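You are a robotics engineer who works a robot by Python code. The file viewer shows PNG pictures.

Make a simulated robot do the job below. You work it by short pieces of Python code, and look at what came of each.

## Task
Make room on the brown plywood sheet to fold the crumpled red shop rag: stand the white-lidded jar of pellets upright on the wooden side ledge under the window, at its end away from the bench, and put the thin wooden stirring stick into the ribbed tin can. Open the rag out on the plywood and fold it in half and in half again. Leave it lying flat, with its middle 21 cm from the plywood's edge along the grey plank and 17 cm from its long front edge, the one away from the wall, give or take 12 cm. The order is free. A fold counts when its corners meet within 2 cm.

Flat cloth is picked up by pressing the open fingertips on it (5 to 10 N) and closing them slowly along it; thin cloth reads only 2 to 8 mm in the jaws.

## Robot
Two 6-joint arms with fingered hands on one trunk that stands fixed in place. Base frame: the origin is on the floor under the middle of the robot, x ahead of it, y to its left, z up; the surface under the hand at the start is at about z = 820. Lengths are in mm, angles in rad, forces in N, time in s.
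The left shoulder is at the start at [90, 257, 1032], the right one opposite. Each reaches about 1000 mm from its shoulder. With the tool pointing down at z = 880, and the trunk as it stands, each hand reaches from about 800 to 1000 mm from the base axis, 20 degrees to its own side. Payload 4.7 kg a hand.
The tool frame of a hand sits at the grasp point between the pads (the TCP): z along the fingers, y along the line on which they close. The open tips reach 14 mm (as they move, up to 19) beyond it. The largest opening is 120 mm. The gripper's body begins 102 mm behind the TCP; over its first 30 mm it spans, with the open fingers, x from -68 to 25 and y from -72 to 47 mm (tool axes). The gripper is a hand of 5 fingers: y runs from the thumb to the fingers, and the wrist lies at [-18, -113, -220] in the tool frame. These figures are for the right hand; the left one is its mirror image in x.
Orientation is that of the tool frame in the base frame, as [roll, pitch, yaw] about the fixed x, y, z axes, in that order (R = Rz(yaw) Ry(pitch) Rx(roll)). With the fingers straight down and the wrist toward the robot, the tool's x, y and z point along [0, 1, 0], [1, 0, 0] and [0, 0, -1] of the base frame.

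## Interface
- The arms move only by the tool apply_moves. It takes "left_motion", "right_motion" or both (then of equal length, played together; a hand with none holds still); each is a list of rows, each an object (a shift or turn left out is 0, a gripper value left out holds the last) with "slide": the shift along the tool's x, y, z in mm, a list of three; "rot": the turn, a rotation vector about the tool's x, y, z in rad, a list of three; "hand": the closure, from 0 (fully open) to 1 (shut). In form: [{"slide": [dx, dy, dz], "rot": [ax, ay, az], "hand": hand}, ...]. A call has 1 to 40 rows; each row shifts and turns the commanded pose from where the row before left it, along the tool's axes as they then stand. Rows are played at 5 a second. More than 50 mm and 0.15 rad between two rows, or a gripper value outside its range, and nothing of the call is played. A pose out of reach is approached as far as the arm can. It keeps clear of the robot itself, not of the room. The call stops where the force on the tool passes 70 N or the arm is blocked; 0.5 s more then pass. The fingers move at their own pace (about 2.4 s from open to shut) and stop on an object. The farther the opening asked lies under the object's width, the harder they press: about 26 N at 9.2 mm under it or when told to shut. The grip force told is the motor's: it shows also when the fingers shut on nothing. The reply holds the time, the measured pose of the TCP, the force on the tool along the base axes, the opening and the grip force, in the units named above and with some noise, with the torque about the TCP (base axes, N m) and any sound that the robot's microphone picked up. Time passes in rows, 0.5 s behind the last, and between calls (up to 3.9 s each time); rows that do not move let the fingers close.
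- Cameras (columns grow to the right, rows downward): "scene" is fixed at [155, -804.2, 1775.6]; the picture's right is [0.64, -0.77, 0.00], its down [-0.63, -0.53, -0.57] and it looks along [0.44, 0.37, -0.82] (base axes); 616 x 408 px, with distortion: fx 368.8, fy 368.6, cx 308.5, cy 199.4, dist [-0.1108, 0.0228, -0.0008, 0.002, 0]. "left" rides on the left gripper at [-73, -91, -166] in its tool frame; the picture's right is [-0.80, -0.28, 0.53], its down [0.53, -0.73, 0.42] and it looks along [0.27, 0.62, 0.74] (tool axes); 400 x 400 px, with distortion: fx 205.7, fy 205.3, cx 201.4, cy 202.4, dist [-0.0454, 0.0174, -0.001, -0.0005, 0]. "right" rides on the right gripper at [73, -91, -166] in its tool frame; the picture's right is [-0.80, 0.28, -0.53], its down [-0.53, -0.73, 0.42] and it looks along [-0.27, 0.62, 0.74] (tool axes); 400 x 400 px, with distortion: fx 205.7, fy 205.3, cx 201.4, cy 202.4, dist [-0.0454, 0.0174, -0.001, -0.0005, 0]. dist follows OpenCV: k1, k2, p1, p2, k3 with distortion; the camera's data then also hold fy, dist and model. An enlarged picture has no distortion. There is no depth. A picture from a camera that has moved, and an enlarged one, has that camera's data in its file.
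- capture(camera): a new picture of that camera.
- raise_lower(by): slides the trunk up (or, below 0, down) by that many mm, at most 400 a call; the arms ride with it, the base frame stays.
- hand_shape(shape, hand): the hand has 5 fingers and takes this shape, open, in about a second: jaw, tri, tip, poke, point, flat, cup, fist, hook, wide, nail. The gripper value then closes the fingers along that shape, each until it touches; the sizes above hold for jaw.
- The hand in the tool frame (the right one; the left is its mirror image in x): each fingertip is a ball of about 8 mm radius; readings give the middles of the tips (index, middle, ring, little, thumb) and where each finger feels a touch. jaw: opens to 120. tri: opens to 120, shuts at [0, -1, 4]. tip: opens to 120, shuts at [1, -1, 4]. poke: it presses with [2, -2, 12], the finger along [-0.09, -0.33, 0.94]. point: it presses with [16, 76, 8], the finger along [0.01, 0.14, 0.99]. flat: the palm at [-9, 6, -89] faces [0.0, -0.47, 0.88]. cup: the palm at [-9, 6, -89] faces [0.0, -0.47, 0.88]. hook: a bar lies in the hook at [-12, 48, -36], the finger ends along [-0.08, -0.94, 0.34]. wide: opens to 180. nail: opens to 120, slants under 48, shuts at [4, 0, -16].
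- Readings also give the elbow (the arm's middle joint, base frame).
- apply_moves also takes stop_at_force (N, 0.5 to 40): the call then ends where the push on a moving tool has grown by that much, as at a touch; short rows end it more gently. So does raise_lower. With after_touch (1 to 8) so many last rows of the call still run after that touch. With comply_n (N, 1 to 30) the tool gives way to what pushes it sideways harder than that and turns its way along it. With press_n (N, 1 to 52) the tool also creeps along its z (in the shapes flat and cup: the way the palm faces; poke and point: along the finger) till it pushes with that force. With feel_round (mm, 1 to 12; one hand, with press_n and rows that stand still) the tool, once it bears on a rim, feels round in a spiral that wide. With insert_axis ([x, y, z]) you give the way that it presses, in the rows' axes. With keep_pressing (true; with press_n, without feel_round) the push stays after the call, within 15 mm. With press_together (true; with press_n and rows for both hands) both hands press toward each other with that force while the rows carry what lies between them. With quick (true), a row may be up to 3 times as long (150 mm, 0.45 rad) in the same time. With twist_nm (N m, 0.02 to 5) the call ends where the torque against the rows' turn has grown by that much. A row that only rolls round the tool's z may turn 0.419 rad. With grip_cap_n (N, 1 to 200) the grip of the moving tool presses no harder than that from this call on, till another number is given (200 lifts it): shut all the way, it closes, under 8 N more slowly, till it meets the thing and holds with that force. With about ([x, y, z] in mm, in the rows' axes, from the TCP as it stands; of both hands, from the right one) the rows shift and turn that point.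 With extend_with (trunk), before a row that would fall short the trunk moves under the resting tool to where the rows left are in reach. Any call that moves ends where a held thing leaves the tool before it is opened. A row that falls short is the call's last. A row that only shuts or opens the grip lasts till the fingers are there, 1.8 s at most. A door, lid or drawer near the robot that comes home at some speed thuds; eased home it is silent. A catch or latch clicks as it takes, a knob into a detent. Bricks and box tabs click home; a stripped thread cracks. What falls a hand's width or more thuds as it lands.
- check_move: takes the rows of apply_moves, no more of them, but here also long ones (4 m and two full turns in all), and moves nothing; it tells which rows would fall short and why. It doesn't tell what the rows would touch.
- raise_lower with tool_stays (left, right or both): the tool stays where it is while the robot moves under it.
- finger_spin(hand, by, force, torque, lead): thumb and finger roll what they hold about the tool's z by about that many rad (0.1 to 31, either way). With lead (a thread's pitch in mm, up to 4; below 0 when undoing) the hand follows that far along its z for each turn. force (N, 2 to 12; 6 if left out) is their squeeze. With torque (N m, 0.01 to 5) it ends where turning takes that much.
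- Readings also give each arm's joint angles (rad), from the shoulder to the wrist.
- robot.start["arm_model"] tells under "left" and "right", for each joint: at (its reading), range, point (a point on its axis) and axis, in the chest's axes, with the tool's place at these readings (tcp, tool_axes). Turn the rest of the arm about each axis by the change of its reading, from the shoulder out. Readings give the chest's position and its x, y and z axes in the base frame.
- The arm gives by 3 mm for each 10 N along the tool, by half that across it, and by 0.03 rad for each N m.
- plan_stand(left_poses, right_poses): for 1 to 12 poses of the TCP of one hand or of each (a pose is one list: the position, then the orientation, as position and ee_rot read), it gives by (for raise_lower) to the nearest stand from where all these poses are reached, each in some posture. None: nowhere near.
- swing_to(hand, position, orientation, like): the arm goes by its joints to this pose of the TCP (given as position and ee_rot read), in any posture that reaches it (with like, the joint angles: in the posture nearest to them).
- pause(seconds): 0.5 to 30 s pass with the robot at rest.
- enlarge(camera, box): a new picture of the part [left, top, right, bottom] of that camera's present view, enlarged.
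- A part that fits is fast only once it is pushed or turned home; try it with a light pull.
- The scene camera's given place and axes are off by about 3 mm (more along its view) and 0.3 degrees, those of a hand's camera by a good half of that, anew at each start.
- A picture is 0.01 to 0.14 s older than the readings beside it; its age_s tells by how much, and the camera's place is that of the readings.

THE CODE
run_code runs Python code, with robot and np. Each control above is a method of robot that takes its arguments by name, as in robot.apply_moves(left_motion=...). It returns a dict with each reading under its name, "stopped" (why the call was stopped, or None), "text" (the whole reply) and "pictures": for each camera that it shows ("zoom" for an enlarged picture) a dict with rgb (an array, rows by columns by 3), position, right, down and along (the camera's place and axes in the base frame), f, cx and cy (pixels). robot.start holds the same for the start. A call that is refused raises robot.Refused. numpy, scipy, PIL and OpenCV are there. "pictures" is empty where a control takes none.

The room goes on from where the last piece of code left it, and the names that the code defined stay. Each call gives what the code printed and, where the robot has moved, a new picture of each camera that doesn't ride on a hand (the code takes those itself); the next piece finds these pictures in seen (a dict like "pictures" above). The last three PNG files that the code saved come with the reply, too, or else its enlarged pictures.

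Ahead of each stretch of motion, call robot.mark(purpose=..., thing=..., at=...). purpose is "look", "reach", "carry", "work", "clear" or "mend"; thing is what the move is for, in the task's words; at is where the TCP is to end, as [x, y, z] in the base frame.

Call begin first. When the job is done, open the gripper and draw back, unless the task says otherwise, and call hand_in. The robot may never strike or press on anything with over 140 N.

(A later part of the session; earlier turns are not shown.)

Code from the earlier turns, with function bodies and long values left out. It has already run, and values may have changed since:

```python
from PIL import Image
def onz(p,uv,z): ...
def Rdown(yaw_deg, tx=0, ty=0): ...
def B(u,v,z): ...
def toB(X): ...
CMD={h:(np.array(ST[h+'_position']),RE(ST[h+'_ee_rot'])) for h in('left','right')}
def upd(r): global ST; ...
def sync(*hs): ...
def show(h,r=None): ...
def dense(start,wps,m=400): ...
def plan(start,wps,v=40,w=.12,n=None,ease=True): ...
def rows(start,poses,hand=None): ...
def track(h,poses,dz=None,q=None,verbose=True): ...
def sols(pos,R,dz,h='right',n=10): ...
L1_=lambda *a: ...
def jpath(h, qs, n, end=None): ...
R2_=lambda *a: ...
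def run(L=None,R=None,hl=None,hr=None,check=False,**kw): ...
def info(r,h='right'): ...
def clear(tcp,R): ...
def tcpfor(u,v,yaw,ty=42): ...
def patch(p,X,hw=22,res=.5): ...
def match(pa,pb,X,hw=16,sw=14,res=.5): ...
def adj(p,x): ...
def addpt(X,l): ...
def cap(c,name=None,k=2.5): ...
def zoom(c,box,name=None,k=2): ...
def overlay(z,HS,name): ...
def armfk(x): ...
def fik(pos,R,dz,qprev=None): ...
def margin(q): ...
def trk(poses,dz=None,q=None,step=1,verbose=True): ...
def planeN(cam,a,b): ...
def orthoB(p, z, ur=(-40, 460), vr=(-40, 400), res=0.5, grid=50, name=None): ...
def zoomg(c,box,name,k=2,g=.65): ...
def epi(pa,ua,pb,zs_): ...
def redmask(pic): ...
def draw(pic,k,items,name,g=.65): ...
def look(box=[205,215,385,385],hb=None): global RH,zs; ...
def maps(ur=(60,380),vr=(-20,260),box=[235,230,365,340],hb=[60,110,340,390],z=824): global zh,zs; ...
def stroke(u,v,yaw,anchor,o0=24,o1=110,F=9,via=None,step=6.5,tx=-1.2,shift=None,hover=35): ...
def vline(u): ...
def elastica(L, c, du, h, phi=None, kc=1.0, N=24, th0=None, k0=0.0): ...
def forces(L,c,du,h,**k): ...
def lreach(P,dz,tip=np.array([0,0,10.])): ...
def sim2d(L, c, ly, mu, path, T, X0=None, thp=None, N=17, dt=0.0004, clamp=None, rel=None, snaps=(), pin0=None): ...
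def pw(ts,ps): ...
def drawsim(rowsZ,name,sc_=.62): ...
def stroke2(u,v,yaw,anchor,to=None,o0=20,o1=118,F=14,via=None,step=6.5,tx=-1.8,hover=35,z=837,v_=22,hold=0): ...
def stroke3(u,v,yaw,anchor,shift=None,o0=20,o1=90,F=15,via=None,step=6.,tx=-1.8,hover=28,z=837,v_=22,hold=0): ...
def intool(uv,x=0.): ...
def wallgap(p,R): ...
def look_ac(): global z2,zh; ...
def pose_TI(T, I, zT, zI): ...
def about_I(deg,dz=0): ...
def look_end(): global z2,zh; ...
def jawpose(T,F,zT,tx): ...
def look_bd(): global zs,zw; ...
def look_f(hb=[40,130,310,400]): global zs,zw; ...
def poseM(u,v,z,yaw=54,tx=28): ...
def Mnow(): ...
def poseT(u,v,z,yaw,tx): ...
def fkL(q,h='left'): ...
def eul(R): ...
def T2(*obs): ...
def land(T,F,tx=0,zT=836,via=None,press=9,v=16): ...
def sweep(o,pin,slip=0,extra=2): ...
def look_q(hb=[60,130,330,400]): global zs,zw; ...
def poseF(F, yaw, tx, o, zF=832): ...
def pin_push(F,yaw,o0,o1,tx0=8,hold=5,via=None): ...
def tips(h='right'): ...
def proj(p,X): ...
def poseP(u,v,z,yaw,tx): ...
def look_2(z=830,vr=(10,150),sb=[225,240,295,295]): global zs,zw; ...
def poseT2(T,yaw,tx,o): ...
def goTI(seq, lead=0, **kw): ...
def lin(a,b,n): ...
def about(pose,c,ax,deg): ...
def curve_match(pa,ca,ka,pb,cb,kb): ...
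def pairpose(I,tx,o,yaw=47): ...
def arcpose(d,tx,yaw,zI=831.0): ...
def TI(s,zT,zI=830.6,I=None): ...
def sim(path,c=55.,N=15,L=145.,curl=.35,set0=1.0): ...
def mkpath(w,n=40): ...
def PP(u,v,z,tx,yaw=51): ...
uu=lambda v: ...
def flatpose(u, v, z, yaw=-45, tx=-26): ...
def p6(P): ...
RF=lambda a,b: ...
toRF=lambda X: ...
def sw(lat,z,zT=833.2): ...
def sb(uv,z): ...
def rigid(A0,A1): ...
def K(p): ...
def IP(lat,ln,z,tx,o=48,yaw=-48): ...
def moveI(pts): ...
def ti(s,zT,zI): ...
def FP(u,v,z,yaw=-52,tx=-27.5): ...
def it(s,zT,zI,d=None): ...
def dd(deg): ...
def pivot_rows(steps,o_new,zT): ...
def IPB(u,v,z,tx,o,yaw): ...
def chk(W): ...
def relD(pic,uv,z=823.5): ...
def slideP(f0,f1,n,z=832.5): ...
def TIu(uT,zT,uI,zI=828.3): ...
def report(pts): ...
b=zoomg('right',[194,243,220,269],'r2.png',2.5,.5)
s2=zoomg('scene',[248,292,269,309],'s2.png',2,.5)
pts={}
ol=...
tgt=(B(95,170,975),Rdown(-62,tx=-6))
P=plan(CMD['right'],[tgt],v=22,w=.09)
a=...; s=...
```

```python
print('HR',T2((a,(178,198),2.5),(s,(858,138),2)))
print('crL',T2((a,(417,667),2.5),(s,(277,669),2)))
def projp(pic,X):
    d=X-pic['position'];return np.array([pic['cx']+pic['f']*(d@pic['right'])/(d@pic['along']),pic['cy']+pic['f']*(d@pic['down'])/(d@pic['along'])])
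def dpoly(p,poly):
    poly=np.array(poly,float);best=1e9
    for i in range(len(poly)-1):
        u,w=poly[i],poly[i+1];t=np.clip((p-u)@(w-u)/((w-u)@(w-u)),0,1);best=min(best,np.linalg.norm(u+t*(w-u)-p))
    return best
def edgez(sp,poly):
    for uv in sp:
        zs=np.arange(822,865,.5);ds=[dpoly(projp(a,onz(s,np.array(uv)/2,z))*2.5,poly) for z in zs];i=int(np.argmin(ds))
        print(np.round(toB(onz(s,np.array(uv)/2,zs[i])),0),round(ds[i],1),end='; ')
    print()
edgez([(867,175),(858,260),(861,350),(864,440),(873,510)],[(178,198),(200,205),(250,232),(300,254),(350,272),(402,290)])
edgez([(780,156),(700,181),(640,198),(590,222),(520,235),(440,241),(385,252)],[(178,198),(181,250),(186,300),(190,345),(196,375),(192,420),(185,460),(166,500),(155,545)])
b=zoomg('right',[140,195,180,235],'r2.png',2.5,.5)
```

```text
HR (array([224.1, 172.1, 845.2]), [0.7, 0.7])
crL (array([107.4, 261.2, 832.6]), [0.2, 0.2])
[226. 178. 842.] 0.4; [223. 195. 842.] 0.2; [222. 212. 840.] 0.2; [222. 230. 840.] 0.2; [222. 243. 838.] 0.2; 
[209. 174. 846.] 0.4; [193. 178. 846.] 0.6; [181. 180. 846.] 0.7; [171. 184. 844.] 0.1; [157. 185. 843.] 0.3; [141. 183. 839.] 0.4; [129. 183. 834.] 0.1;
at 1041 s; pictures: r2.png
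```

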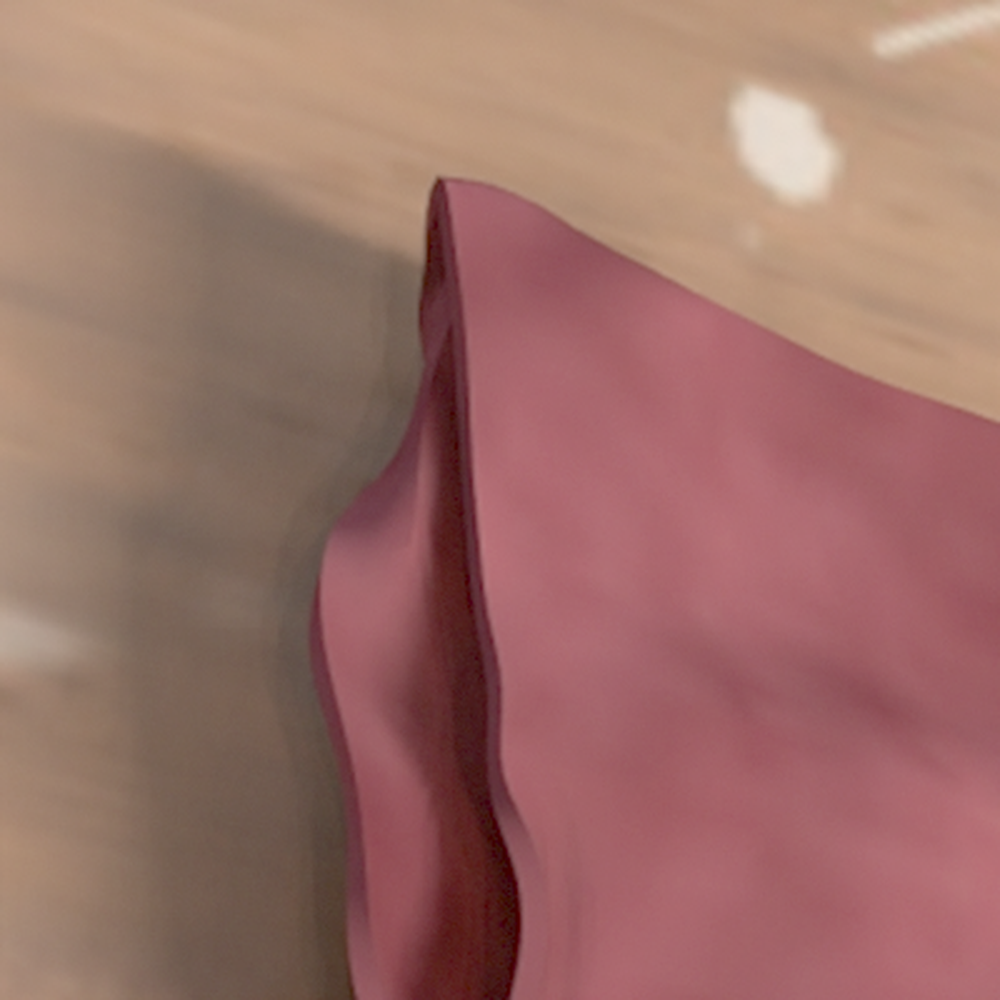

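```python
sync('right')
for cand in [(B(70,170,1060),Rdown(-55,tx=-15)),(B(90,170,1040),Rdown(-58,tx=-15)),(B(110,170,1040),Rdown(-58,tx=-20))]:
    P=plan(CMD['right'],[cand],v=25,w=.09)
    if run(R=P,check=True):
        robot.mark(purpose='clear',thing='red shop rag',at=list(map(float,cand[0])))
        r=run(R=P,hr=[0]*len(P));break
r=upd(robot.pause(seconds=10))
s2=zoomg('scene',[248,292,269,309],'s2.png',2,.5)
j=zoomg('scene',[335,100,435,205],'s3.png',2,.7)
now=robot.capture(camera='scene')['pictures']['scene']['rgb'];st=robot.start['pictures']['scene']['rgb']
Image.fromarray(np.vstack([st[90:,180:560],now[90:,180:560]])).resize((760*5//4,1272*5//4),Image.LANCZOS).save('cmp.png')
```

```text
right hand would fall short: row 2, 3, 4, 5, 6 (row 2: joint 3 at its end (1 is at the shoulder); short by 13.0 mm and 0.035 rad; no clear posture reaches the last pose from here; with extend_with the robot looks for a place from which the rows are in reach)
right hand would fall short: row 2, 3, 4, 5 (row 2: joint 3 at its end (1 is at the shoulder); short by 11.0 mm and 0.017 rad; no clear posture reaches the last pose from here; it does with the tool turned by [-0.122, -0.506, 0.105] rad about the base axes; with extend_with the robot looks for a place from which the rows are in reach)
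right hand would fall short: row 2, 3, 4, 5 (row 2: joint 3 at its end (1 is at the shoulder); short by 7.0 mm and 0.017 rad; no clear posture reaches the last pose from here; it does with the tool turned by [-0.227, -0.14, 0.0] rad about the base axes; with extend_with the robot looks for a place from which the rows are in reach)
at 1057 s; pictures: scene, s2.png, s3.png, cmp.png
```

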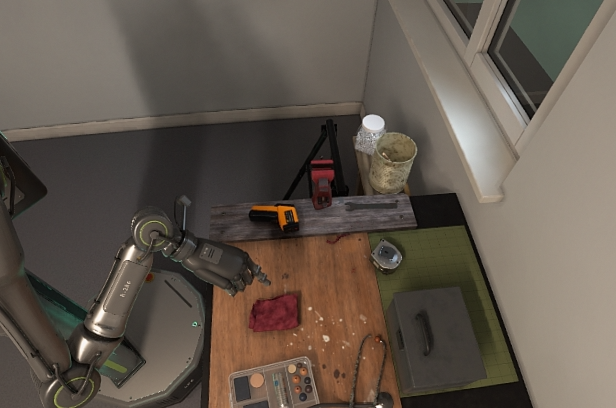

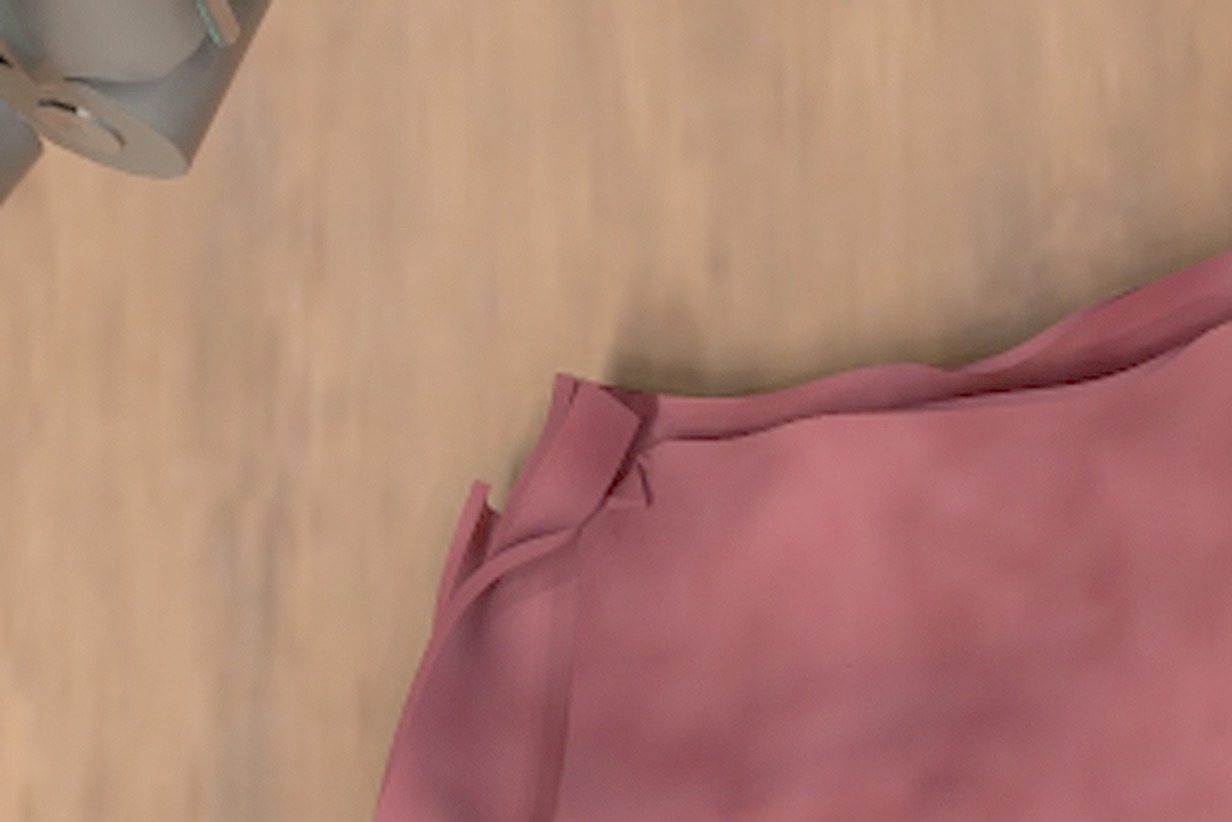

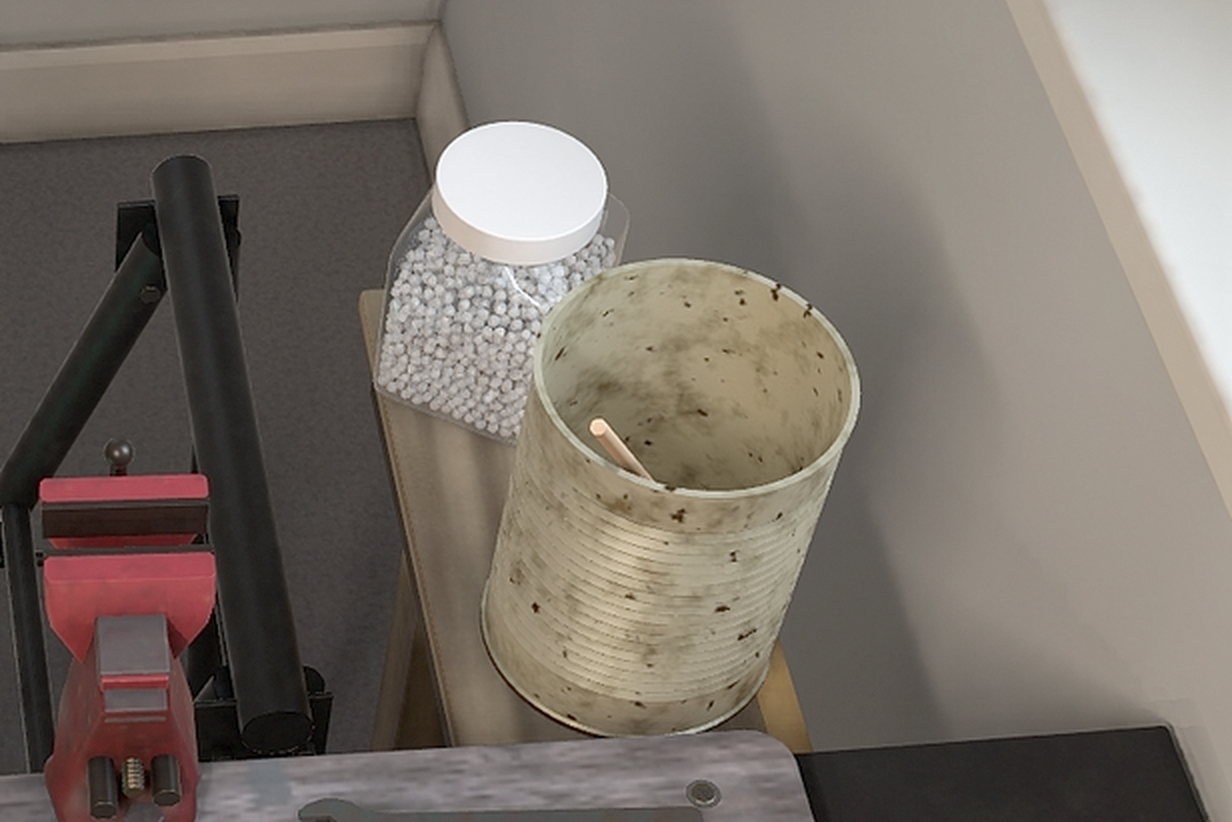

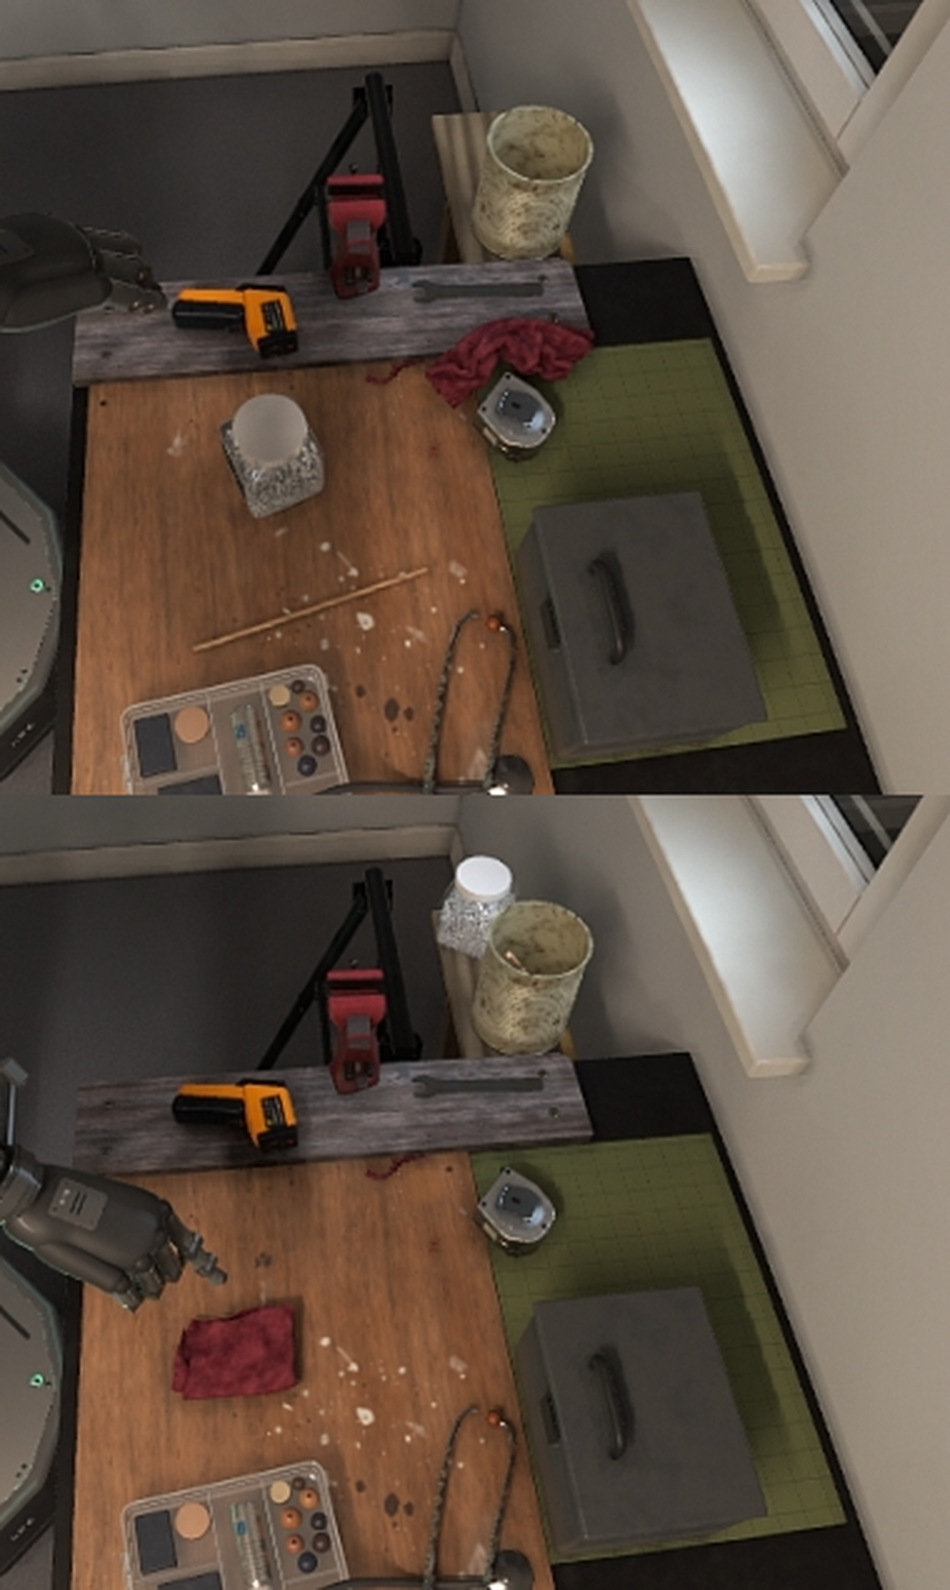

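```python
sync('right')
cam=np.array([73,-91,-166.]);cr=np.array([-.8,.28,-.53]);cd=np.array([-.53,-.73,.42]);ca=np.array([-.27,.62,.74])
HLp=B(222,181,827)
res=[]
for yaw in (-62,-75,-90):
  for ty in (-35,-25,0,25,35):
    for tx in (-25,-10,5):
      for (u,v,z) in [(120,60,930),(150,60,930),(150,100,930),(120,100,930),(180,60,940),(180,110,940),(150,140,930)]:
        R=Rdown(yaw,tx=tx,ty=ty);p=B(u,v,z);c_=p+R@cam;d=R.T@(HLp-c_)
        px=201+205.7*(d@cr)/(d@ca);py=202+205.3*(d@cd)/(d@ca);cb=toB(c_)
        sl=(181-cb[1])/(cb[2]-827)
        if 30<px<185 and 30<py<370 and sl>.9: res.append((round(sl,2),yaw,ty,tx,u,v,z,int(px),int(py),np.round(cb).tolist()))
print(len(res))
cnt=0
for q in sorted(res,key=lambda q:abs(q[1]+62)+abs(q[2])+abs(q[3]+6)+abs(q[5]-170)/3):
    tg=(B(*q[4:7]),Rdown(q[1],tx=q[3],ty=q[2]))
    t=chk([tg]);cnt+=1
    print(q,t[:60])
    if cnt>14:break
```

```text
118
(np.float64(0.96), -62, -25, -10, 150, 140, 930, 156, 221, [74.0, -18.0, 1033.0]) every row is in reach
(np.float64(1.17), -62, -35, -10, 150, 140, 930, 148, 213, [79.0, -33.0, 1009.0]) every row is in reach
(np.float64(1.06), -62, -25, -10, 180, 110, 940, 161, 247, [104.0, -48.0, 1043.0]) every row is in reach
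(np.float64(1.03), -75, -25, -10, 150, 140, 930, 149, 212, [112.0, -31.0, 1033.0]) every row is in reach
(np.float64(0.94), -75, 0, -25, 180, 110, 940, 176, 270, [84.0, -30.0, 1052.0]) every row is in reach
(np.float64(1.16), -62, -25, -10, 150, 100, 930, 172, 231, [74.0, -58.0, 1033.0]) every row is in reach
(np.float64(1.16), -62, -25, -10, 120, 100, 930, 174, 216, [44.0, -58.0, 1033.0]) every row is in reach
(np.float64(1.12), -62, -25, -25, 150, 140, 930, 144, 241, [37.0, -13.0, 1001.0]) every row is in reach
(np.float64(1.03), -75, 0, -25, 150, 100, 930, 179, 251, [54.0, -40.0, 1042.0]) every row is in reach
(np.float64(1.03), -75, 0, -25, 120, 100, 930, 174, 236, [24.0, -40.0, 1042.0]) right hand would fall short: row 1 (row 1: the arm would mee
(np.float64(1.06), -62, -35, 5, 150, 140, 930, 160, 195, [124.0, -35.0, 1030.0]) right hand would fall short: row 1 (row 1: joint 5 at its en
(np.float64(0.95), -62, -25, 5, 180, 110, 940, 172, 227, [148.0, -46.0, 1066.0]) right hand would fall short: row 1 (row 1: joint 5 at its en
(np.float64(0.93), -90, 0, -25, 150, 140, 930, 146, 244, [94.0, -20.0, 1042.0]) every row is in reach
(np.float64(1.27), -62, -35, -10, 180, 110, 940, 149, 240, [109.0, -63.0, 1019.0]) every row is in reach
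(np.float64(1.03), -62, -25, 5, 150, 100, 930, 184, 212, [118.0, -56.0, 1056.0]) right hand would fall short: row 1 (row 1: joint 5 at its en
at 1063 s; pictures: scene
```

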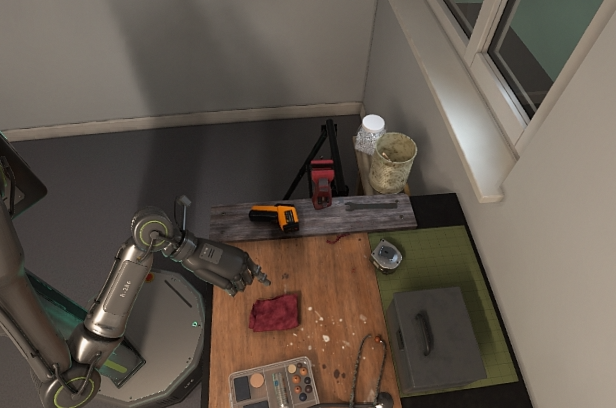

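```python
tg=(B(125,85,945),Rdown(-62,tx=-10,ty=-35))
P=plan(CMD['right'],[tg],v=22,w=.1)
if run(R=P,check=True):
    robot.mark(purpose='look',thing='red shop rag',at=list(map(float,tg[0])))
    r=run(R=P,hr=[0]*len(P))
    r=upd(robot.pause(seconds=0.5))
    a3=zoomg('right',[130,190,250,310],'r1.png',2.5,.5)
```

```text
every row is in reach
EXTRA {"right joints allow a turn about the tool's z of": [0.524, -1.571]}
right pos [ 393.8 -417.   947.5] B [123.6   84.29 947.5 ] cmd-meas [ 0.48 -1.49 -2.5 ] rot err 0.007 F [-0.4, -0.8, 0.1] open 113.9 grip 0.1 q [-0.02, -0.1, 0.0, 2.01, -1.11, -1.76, 0.43] dz 441 stopped None
at 1070 s; pictures: scene, r1.png
```

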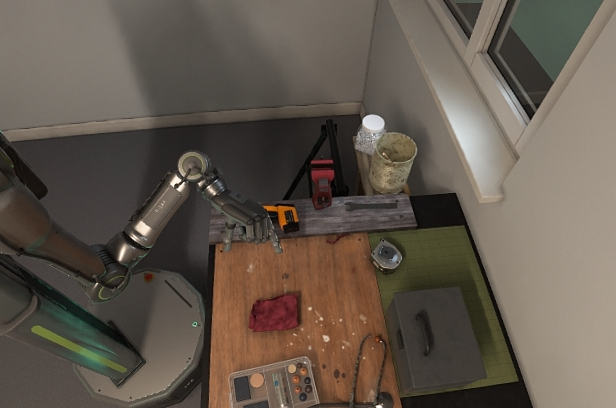

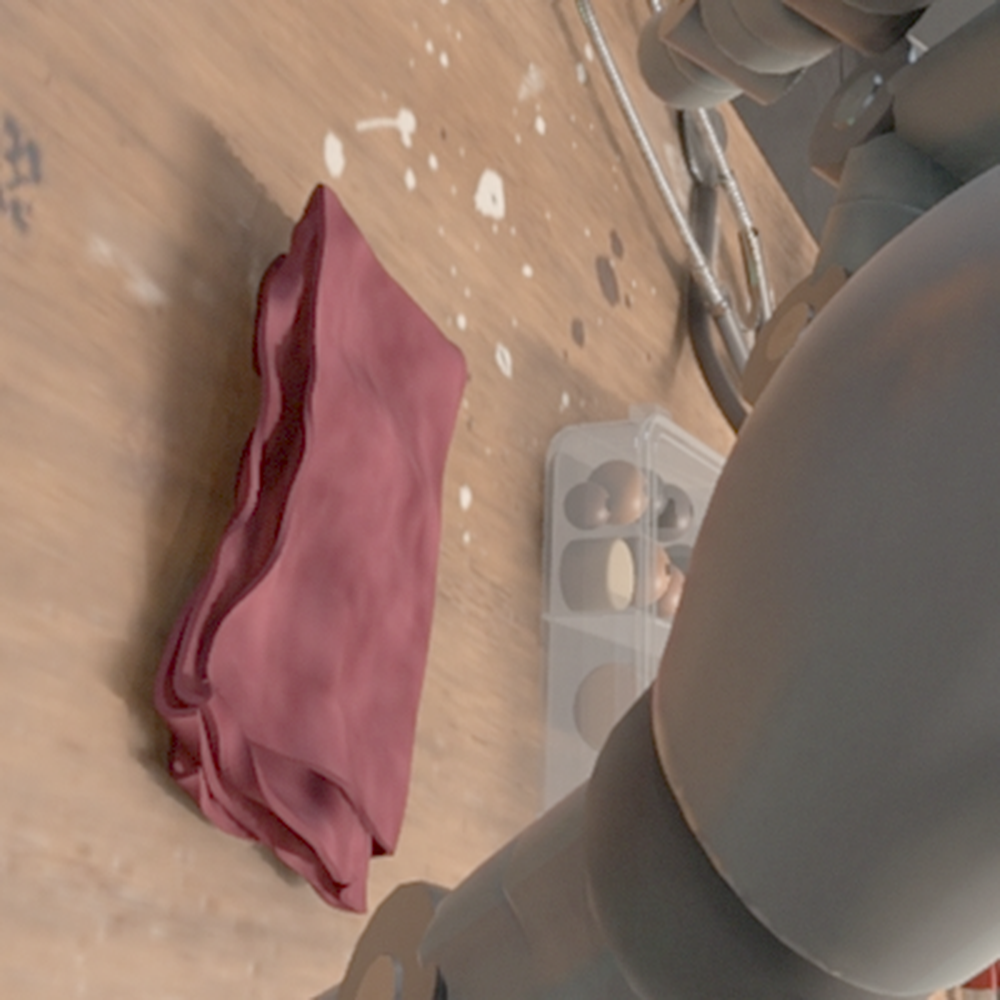

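```python
b3=zoomg('right',[148,208,184,244],'r2.png',2.5,.42)
print('HR',T2((a3,(322,184),2.5),(s,(858,138),2)))
for X in [(222,181,827),(222,190,827),(222,200,827),(200,181,823),(200,190,823),(222,172,845)]:
    print(X,np.round(projp(b3,B(*X))*2.5))
```

```text
HR (array([224.5, 171.2, 844. ]), [0.0, 0.0])
(222, 181, 827) [402. 263.]
(222, 190, 827) [473. 326.]
(222, 200, 827) [549. 394.]
(200, 181, 823) [287. 577.]
(200, 190, 823) [362. 637.]
(222, 172, 845) [574. 162.]
at 1072 s; pictures: r2.png
```

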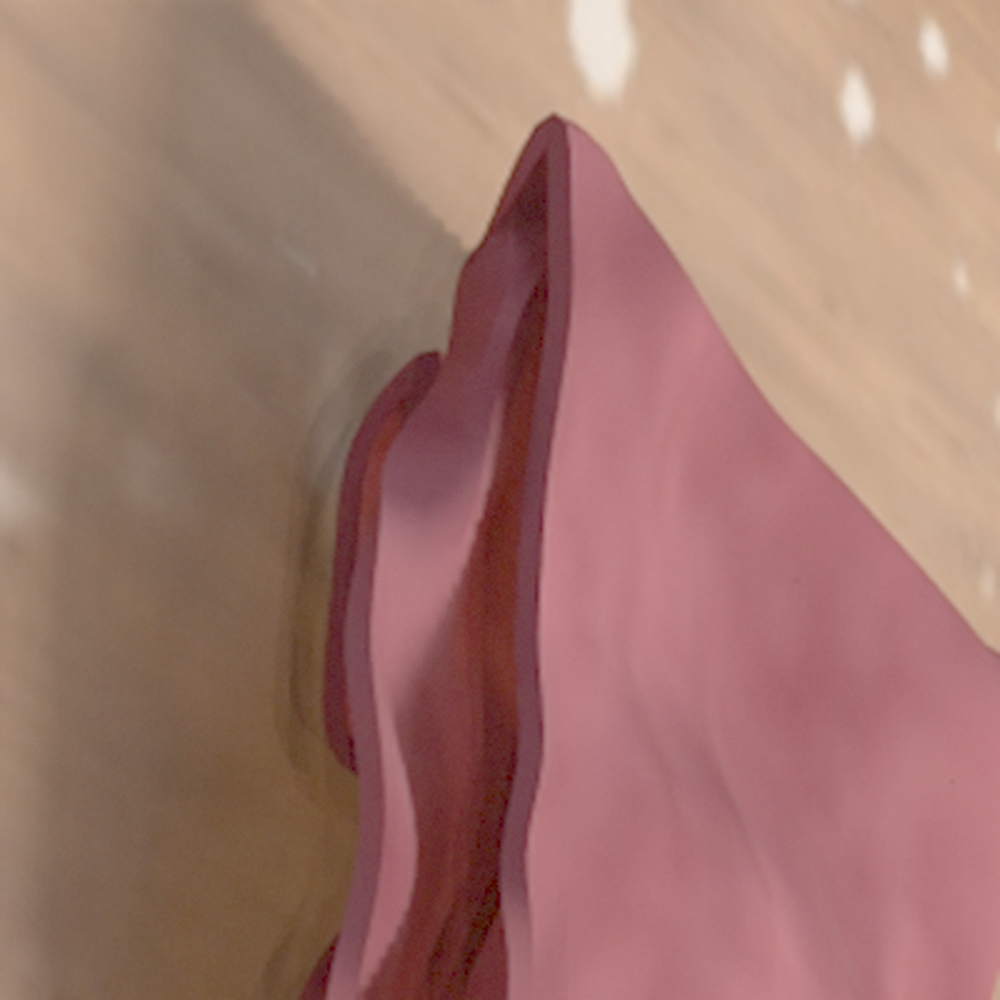

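```python
HRx=np.array([224.5,171.2,844.])
for z in (823,825,827,829,831):
    X=np.round(toB(onz(b3,np.array((434,357))/2.5,z)),1);d=X-HRx;print(X,'plan %.1f 3D %.1f'%(np.hypot(*d[:2]),np.linalg.norm(d)))
for uv in [(350,470),(338,600),(333,720)]:
    print([np.round(toB(onz(b3,np.array(uv)/2.5,z)),1) for z in (822,824)])
for uv in [(555,120),(500,220),(465,275)]:
    print([np.round(toB(onz(b3,np.array(uv)/2.5,z)),1) for z in (836,840,844)])
b4=zoomg('right',[155,214,173,232],'r3.png',2.5,.35)
```

```text
[221.2 191.9 823. ] plan 21.0 3D 29.7
[219.5 189.1 825. ] plan 18.6 3D 26.6
[217.8 186.3 827. ] plan 16.5 3D 23.7
[216.2 183.6 829. ] plan 14.9 3D 21.2
[214.5 180.8 831. ] plan 13.9 3D 19.0
[array([210.4, 186.6, 822. ]), array([208.8, 183.9, 824. ])]
[array([201.8, 188.1, 822. ]), array([200.3, 185.4, 824. ])]
[array([194.3, 190.1, 822. ]), array([192.9, 187.3, 824. ])]
[array([231.9, 182. , 836. ]), array([228.1, 176.3, 840. ]), array([224.4, 170.6, 844. ])]
[array([222.3, 178.1, 836. ]), array([218.8, 172.5, 840. ]), array([215.2, 166.8, 844. ])]
[array([217. , 175.5, 836. ]), array([213.5, 169.9, 840. ]), array([210.1, 164.4, 844. ])]
at 1074 s; pictures: r3.png
```

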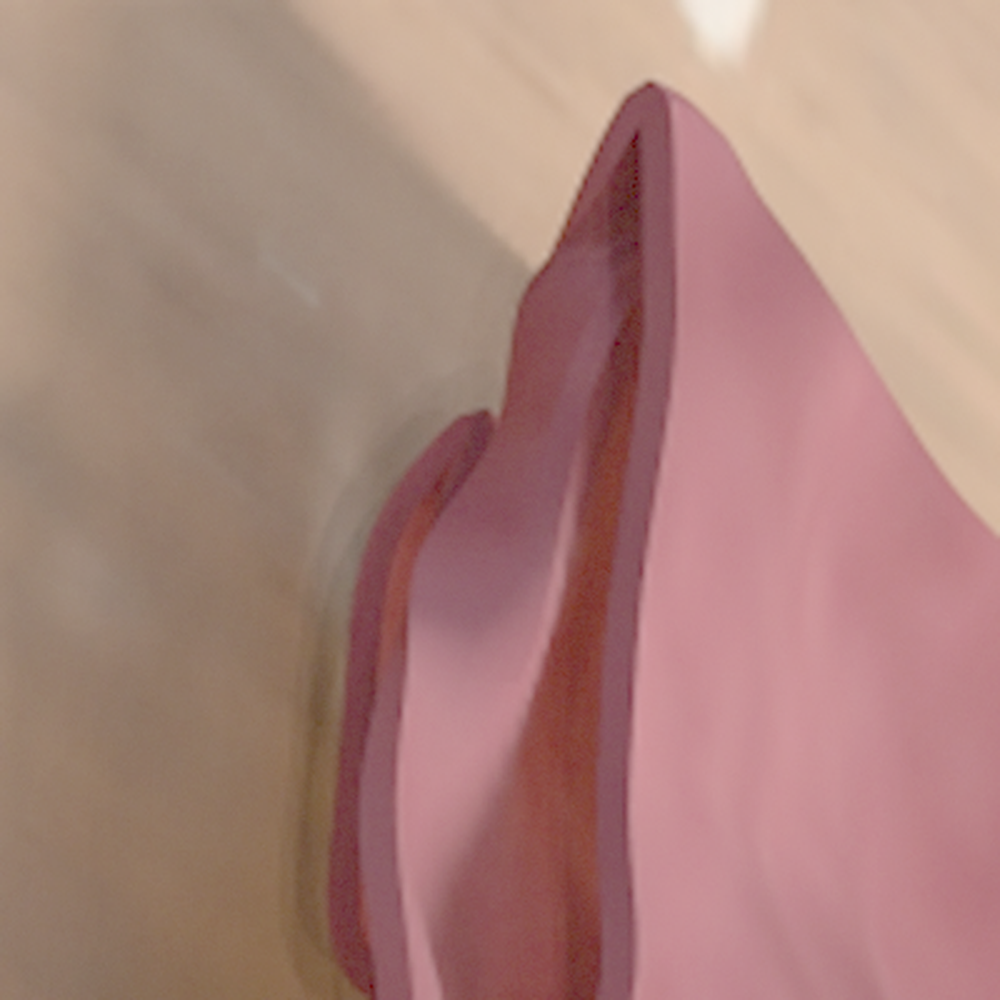

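Request:
hand_in()

```text
Handed in.
```

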